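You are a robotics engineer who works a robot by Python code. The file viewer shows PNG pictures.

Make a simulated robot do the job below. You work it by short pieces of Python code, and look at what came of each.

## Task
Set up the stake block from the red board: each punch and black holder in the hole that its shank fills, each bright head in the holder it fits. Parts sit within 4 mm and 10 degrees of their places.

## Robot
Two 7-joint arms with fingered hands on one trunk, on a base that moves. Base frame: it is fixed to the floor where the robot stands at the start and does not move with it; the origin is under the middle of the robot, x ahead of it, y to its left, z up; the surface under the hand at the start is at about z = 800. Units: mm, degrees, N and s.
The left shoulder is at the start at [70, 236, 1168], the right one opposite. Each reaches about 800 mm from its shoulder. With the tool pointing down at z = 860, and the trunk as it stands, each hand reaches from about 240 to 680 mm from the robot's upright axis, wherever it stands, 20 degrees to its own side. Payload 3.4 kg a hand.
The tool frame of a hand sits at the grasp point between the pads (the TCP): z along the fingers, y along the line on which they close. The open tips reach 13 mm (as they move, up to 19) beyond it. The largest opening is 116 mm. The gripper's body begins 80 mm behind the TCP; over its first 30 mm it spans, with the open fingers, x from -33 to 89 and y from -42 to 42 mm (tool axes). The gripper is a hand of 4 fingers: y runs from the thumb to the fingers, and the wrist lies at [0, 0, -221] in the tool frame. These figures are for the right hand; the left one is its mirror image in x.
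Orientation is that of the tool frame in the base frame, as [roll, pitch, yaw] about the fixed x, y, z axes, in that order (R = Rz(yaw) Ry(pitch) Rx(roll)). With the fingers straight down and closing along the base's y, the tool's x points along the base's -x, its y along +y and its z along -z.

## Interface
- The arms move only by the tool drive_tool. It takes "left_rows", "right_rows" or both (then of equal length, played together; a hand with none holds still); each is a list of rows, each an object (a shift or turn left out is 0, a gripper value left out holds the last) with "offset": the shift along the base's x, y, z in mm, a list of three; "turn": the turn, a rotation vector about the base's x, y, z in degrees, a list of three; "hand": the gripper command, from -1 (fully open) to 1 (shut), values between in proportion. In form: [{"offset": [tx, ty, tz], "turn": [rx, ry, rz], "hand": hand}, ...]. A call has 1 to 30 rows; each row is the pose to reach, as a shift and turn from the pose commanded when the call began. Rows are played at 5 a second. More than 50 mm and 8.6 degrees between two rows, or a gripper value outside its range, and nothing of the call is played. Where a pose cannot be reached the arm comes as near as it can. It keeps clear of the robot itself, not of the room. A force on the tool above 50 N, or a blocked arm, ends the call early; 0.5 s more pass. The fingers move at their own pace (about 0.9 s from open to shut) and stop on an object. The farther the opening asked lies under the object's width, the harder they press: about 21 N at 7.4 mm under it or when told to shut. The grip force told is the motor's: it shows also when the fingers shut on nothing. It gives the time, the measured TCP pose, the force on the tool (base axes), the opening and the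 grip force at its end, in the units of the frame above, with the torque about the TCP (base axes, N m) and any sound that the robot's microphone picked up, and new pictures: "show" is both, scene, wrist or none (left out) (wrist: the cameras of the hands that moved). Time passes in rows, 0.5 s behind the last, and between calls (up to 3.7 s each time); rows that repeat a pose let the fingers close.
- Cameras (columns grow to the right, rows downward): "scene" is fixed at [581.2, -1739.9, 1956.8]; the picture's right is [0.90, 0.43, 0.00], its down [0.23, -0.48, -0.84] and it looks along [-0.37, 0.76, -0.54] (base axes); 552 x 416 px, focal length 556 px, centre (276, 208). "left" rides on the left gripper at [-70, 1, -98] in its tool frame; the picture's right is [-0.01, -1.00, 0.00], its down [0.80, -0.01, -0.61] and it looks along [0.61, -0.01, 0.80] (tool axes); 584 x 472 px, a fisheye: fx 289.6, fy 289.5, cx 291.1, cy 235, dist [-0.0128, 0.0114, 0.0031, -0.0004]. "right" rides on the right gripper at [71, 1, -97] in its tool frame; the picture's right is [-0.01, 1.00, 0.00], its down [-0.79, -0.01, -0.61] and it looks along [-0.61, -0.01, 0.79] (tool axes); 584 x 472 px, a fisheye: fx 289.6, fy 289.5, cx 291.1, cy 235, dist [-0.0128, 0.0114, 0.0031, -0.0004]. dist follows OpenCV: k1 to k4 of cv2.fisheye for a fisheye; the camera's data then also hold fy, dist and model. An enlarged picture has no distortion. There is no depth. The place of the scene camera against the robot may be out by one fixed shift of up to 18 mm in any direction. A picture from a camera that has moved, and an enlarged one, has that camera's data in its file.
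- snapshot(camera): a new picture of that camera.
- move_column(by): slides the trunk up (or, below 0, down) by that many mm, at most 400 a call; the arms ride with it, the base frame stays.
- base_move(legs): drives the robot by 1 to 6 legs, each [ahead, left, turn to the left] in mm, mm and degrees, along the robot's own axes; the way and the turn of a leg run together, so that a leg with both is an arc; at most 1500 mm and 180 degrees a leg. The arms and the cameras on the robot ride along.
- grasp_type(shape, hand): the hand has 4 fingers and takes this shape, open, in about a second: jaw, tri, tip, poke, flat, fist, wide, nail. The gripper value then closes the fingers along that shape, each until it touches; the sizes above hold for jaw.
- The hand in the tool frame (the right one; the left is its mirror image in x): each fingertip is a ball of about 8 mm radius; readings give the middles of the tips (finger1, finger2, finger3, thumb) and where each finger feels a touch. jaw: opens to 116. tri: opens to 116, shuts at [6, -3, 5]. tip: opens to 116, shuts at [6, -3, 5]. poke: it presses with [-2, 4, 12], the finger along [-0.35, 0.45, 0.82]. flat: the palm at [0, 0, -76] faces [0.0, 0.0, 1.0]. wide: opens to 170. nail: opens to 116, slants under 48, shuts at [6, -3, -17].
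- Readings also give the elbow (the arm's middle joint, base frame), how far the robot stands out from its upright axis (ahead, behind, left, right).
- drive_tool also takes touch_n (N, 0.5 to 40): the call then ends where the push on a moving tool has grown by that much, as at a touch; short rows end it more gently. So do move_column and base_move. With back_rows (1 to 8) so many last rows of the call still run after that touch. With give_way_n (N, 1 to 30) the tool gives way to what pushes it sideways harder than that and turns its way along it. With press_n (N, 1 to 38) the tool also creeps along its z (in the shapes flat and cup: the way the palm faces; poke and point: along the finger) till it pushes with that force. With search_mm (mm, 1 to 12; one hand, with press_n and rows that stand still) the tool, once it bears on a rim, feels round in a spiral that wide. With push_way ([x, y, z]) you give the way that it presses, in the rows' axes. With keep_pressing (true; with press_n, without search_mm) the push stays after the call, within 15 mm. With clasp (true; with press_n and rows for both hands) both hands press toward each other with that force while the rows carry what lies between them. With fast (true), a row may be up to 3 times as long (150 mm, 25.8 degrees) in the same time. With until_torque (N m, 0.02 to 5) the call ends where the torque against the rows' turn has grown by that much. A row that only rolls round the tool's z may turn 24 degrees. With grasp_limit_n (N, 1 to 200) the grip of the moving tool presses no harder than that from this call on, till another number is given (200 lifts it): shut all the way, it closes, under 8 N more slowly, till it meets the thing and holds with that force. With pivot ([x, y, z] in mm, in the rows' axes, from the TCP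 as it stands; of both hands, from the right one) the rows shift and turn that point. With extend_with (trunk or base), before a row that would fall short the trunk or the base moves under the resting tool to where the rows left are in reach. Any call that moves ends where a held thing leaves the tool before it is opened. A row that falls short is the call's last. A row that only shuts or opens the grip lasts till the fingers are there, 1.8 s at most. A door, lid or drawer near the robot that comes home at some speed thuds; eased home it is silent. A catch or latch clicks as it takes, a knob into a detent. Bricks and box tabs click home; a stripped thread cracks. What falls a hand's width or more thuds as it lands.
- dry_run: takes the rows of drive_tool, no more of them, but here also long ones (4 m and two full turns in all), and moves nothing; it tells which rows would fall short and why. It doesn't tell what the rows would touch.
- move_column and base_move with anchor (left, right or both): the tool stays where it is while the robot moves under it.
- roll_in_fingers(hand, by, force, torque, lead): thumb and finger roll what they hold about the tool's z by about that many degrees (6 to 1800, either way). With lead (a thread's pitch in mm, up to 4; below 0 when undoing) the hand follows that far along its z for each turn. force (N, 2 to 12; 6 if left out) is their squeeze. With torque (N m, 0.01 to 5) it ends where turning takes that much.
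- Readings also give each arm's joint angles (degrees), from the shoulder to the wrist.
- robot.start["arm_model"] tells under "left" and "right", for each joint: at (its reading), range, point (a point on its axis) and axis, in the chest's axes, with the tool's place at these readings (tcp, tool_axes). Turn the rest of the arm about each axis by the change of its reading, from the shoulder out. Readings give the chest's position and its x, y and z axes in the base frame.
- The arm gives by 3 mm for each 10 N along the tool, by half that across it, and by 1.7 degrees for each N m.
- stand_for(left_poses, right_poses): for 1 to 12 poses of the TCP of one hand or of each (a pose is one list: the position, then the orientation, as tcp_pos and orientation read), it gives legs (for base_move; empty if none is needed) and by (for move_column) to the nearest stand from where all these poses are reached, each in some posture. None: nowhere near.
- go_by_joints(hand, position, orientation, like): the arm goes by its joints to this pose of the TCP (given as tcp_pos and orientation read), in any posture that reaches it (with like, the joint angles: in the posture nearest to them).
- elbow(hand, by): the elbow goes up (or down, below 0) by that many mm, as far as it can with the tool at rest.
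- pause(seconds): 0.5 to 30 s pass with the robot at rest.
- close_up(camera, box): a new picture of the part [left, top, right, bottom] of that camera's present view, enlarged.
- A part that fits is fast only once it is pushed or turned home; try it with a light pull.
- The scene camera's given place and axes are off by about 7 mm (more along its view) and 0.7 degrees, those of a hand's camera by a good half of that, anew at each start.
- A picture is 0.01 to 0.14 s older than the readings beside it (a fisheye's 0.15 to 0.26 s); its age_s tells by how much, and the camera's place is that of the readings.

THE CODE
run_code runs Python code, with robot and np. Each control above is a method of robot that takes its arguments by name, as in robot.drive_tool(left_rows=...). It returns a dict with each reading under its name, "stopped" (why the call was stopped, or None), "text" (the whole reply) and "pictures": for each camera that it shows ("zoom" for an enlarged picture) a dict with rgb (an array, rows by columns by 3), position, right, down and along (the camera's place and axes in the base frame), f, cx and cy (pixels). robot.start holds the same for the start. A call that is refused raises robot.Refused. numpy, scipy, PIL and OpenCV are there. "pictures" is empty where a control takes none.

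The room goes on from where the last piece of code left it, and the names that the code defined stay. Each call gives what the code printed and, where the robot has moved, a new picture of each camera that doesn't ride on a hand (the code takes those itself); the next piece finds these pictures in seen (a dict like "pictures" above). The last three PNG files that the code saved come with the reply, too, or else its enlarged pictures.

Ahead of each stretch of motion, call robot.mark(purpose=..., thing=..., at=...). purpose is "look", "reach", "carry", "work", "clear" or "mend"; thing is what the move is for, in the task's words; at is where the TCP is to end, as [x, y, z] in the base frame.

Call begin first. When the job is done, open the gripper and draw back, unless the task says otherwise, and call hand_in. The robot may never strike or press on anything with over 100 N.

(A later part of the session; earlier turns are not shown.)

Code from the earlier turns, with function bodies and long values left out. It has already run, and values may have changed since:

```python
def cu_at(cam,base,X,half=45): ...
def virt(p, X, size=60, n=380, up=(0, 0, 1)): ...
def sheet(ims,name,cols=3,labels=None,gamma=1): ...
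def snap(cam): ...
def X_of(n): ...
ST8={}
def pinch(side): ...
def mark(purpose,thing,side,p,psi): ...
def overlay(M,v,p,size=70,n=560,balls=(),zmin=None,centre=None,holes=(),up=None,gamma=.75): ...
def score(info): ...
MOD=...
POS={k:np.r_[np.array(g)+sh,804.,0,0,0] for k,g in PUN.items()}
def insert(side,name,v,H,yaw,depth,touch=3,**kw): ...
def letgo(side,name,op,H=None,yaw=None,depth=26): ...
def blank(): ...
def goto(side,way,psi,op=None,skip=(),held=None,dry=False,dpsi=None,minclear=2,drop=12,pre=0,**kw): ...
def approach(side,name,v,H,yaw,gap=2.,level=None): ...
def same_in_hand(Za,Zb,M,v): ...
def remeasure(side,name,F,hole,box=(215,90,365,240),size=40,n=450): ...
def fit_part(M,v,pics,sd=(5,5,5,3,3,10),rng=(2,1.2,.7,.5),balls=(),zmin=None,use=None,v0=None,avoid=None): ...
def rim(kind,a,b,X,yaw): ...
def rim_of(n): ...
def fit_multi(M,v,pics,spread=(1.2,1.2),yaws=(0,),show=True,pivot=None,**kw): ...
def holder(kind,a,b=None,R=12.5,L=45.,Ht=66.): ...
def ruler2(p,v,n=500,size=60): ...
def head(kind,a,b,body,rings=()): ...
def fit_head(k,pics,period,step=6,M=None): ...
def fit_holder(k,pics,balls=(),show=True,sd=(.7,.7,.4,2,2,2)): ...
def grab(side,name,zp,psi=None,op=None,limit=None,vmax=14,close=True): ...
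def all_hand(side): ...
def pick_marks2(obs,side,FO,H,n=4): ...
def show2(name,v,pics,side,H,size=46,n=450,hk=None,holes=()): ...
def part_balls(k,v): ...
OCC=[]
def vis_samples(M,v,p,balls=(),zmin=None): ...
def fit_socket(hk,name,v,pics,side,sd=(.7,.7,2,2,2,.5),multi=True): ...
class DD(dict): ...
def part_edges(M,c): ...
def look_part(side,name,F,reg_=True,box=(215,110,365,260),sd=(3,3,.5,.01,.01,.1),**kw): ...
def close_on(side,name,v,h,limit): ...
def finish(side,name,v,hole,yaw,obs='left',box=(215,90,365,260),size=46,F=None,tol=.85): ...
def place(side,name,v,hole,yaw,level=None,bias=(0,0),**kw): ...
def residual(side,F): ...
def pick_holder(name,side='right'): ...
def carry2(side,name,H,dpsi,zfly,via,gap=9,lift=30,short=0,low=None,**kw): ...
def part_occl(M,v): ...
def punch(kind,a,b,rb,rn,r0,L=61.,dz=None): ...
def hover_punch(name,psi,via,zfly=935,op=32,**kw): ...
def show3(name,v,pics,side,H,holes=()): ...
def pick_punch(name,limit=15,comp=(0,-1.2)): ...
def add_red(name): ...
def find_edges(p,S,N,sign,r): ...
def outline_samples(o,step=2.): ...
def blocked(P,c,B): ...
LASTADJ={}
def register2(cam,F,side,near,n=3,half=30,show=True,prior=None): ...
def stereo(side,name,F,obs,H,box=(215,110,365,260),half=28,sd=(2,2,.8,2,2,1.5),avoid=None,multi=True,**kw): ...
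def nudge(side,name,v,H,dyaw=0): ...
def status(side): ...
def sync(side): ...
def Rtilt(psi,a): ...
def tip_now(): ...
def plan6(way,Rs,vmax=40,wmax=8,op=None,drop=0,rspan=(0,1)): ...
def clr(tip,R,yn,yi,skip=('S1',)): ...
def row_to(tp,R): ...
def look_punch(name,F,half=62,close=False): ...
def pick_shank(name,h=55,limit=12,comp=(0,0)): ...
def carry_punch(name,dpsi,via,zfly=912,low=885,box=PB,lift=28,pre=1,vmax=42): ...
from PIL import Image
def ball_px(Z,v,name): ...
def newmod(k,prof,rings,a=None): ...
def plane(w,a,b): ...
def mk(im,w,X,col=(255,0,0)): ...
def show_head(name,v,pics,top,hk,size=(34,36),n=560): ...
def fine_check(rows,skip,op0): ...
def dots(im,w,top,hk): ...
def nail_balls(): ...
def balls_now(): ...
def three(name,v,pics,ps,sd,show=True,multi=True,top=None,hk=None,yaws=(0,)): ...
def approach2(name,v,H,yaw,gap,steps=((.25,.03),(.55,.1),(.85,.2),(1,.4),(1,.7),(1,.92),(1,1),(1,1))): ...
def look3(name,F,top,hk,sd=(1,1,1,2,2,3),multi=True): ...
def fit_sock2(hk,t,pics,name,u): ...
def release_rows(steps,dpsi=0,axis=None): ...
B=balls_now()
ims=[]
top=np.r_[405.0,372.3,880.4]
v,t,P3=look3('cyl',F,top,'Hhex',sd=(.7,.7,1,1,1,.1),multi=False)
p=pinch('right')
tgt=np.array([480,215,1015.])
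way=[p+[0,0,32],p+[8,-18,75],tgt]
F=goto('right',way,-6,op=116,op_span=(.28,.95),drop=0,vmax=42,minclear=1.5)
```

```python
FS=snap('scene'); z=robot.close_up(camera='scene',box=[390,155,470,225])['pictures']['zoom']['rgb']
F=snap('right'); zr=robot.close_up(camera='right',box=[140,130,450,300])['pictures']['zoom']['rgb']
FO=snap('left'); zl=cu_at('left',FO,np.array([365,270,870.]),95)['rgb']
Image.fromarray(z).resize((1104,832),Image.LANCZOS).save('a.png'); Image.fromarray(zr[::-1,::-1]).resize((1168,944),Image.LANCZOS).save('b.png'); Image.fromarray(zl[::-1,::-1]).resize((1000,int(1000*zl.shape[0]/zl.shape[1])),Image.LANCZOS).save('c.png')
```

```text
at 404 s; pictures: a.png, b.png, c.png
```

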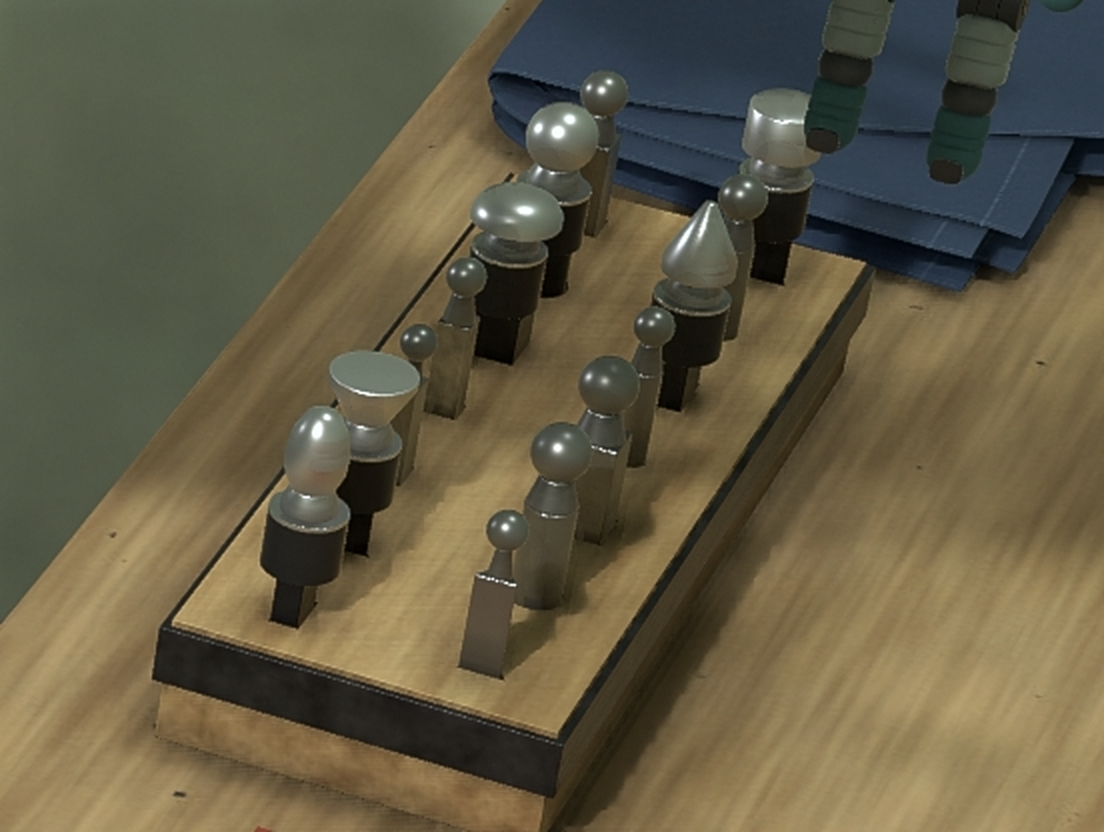

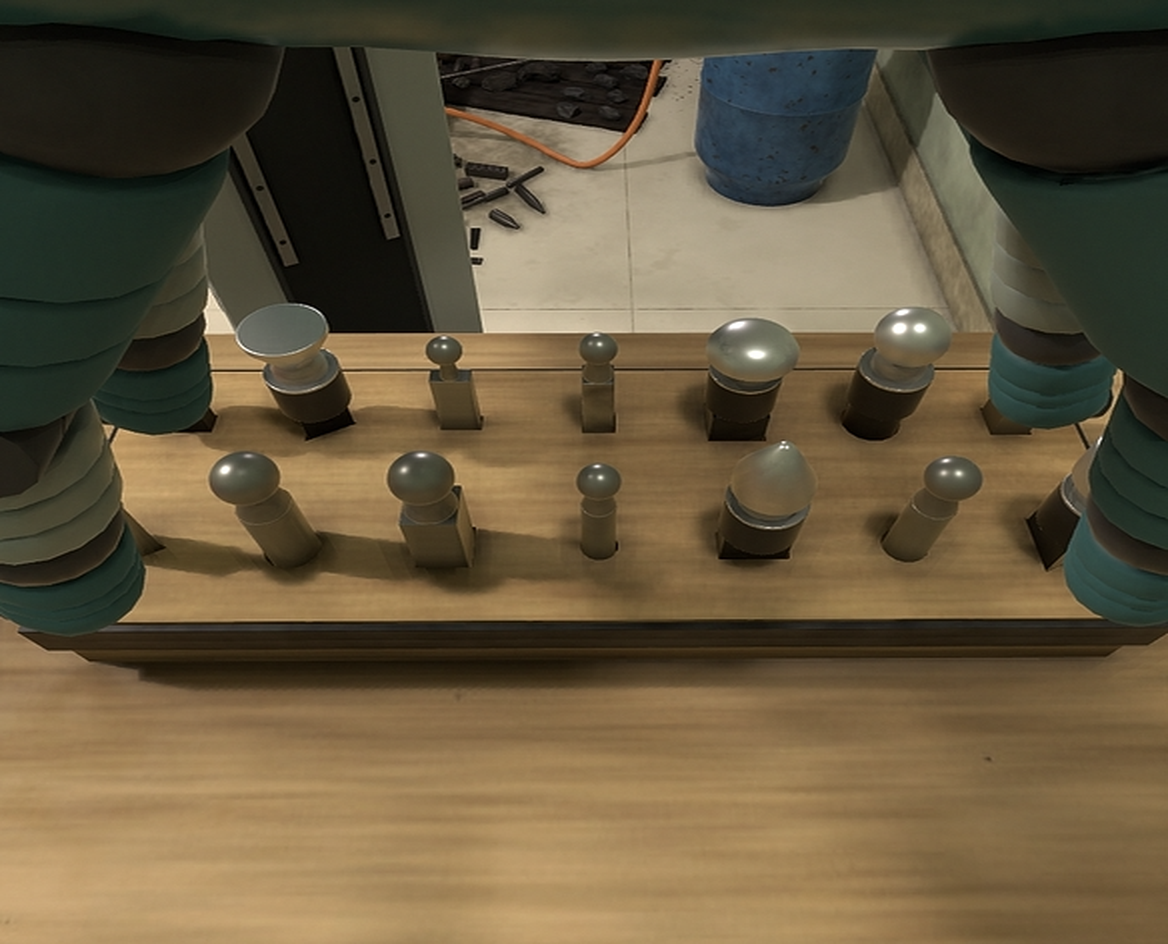

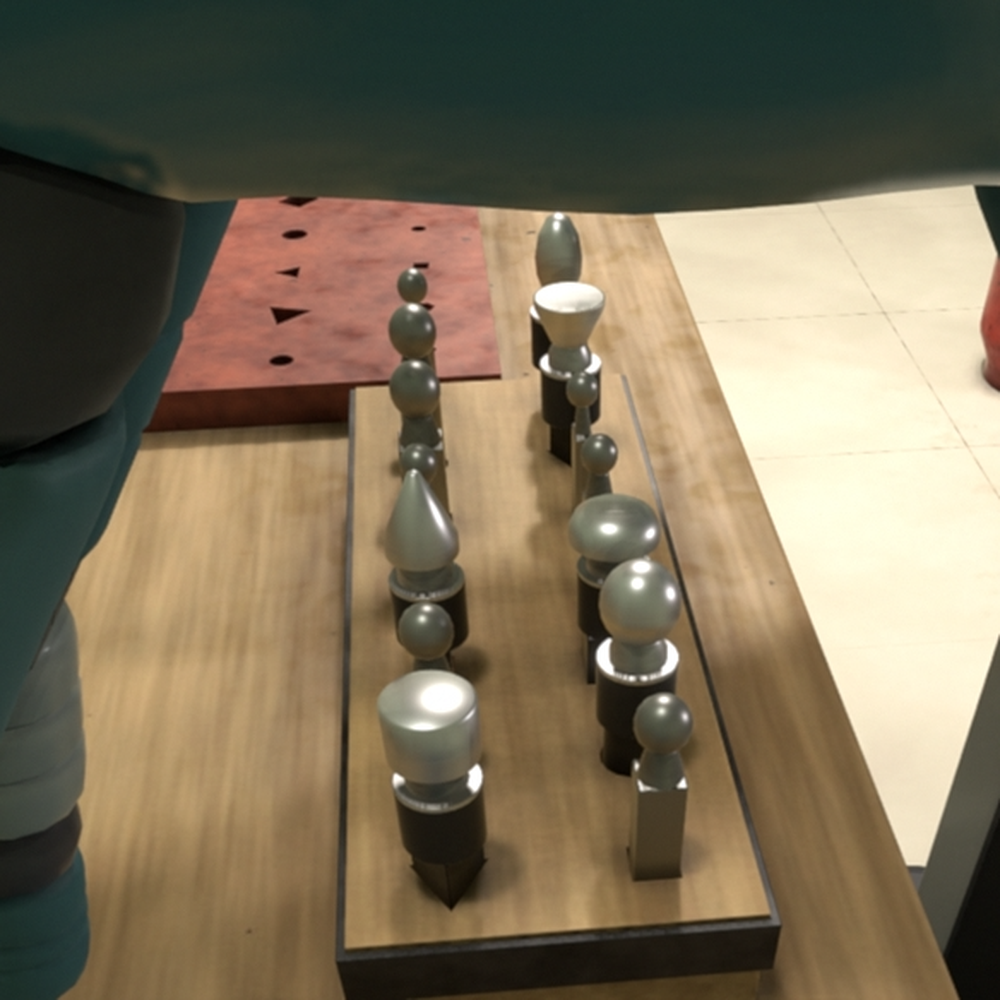

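```python
blank()
register2('left',FO,'right',np.array([360,250,842.]),half=24,prior=LASTADJ['left']); register2('right',F,'right',np.array([360,230,842.]),half=24)
HOLEOF=dict(O1='bO1',O2='bO2',O3='bO3',S1='bS1',S2='bS2',S3='bS3',R1='bR1',T1='bT1',Hhex='bT3',Htri='bT2',Hrect='bR2',Hround='bO4',Hsq='bS4',Hdia='bR3')
HEADOF=dict(cyl='Hhex',flat='Htri',egg='Hrect',ball='Hround',dome='Hsq',cone='Hdia')
Bs=[(b[:3],b[3]) for b in np.r_[all_hand('right'),all_hand('left')]]; ims=[]
for k in list(HOLEOF)+list(HEADOF):
    H=X_of(HOLEOF.get(k) or HOLEOF[HEADOF[k]]); nom=np.r_[H[:2],814 if k in HOLEOF else 864.3,0,0,POS[k][5]]; c=nom[:3]+[0,0,MOD[k]['prof'][-1][0]*(.68 if k in HOLEOF else .65)]
    P=[]
    for cam,FF,h in (('scene',FS,12),('left',FO,26),('right',F,36)):
        try: P.append(cu_at(cam,FF,c,h))
        except Exception as e: pass
    P[0]['position']=np.array(P[0]['position'])+[0,0,.7]
    OCC[:]=[part_occl(MOD[j],w) for j,w in POS.items() if j!=k and np.linalg.norm(w[:2]-H[:2])<200 and HEADOF.get(k)!=j]
    try:
        zmin=843 if k in HOLEOF else 880.6
        u,sd_,info=fit_part(MOD[k],nom,P,sd=(1,1,3,3,3,3),balls=Bs,zmin=zmin,rng=(2.5,1.5,.8,.5))
        ims.append(overlay(MOD[k],nom,P[0],n=230,size=66,centre=c,balls=Bs,zmin=zmin))
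    finally: OCC[:]=[]
    print('%-7s'%k,'offset',np.round(u[:3]-nom[:3],1),'lean',np.round(np.hypot(u[3],u[4]),1),'yaw',np.round(u[5]-nom[5],1),'score %.2f'%score(info))
sheet(ims,'a.png',7)
```

```text
left on ['rO1', 'rT3', 'edge', 'edge', 'edge', 'edge'] adj [ 0.95  0.78  0.21  0.08 -0.09  0.02] inliers 0.77 sd [0.21 0.15 0.32]
right on ['rO1', 'rR2', 'rhX', 'edge', 'edge'] adj [ 2.16  0.63  1.24  0.02  0.03 -0.06] inliers 1.00 sd [0.37 0.27 0.19]
O1      offset [ 0.2 -0.1 -0.1] lean 0.4 yaw 0.0 score 0.65
O2      offset [ 0.4 -0.2 -0.5] lean 0.3 yaw 0.0 score 0.70
O3      offset [ 0.3  0.3 -0. ] lean 0.1 yaw -0.0 score 0.70
S1      offset [-0.2 -0.5 -0.4] lean 0.5 yaw 0.9 score 0.54
S2      offset [ 0.2 -0.3 -0.3] lean 0.2 yaw -0.8 score 0.64
S3      offset [-0. -0.  0.] lean 0.4 yaw 0.2 score 0.69
R1      offset [ 0.7  0.3 -0.5] lean 0.3 yaw 0.1 score 0.64
T1      offset [-0.8 -0.  -0.4] lean 0.4 yaw -1.3 score 0.55
Hhex    offset [ 0.1 -0.5  0.1] lean 0.6 yaw -0.2 score 0.57
Htri    offset [-1.5 -0.3  0.5] lean 1.8 yaw 2.8 score 0.66
Hrect   offset [-0.1  0.8  0.5] lean 1.2 yaw 0.7 score 0.48
Hround  offset [-1.3  1.3  0.4] lean 1.7 yaw 0.0 score 0.70
Hsq     offset [-0.3 -0.  -0.1] lean 0.8 yaw -0.7 score 0.64
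Hdia    offset [-0.5  0.3  0.5] lean 1.1 yaw -0.6 score 0.59
cyl     offset [-0.1 -0.6  0.6] lean 0.4 yaw -0.0 score 0.64
flat    offset [0.4 0.5 0.5] lean 0.3 yaw -0.3 score 0.52
egg     offset [-0.2  0.   0.3] lean 0.5 yaw 0.0 score 0.66
ball    offset [-0.3  0.7 -0.5] lean 0.3 yaw 0.0 score 0.81
dome    offset [0.9 0.  0.3] lean 0.3 yaw -0.0 score 0.74
cone    offset [ 0.6 -0.8  0.7] lean 0.7 yaw 0.0 score 0.60
at 404 s; pictures: a.png
```

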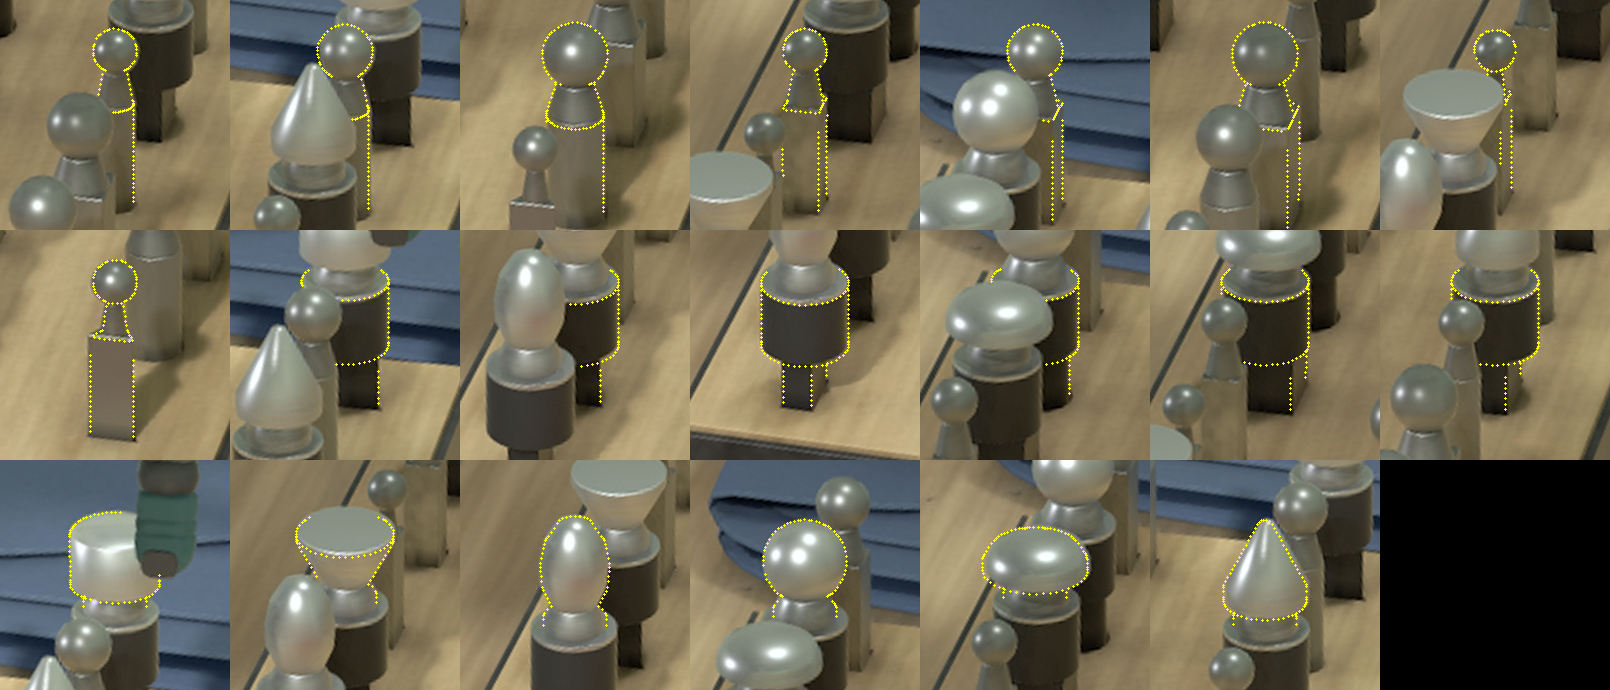

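Request:
hand_in()

```text
Handed in.
```

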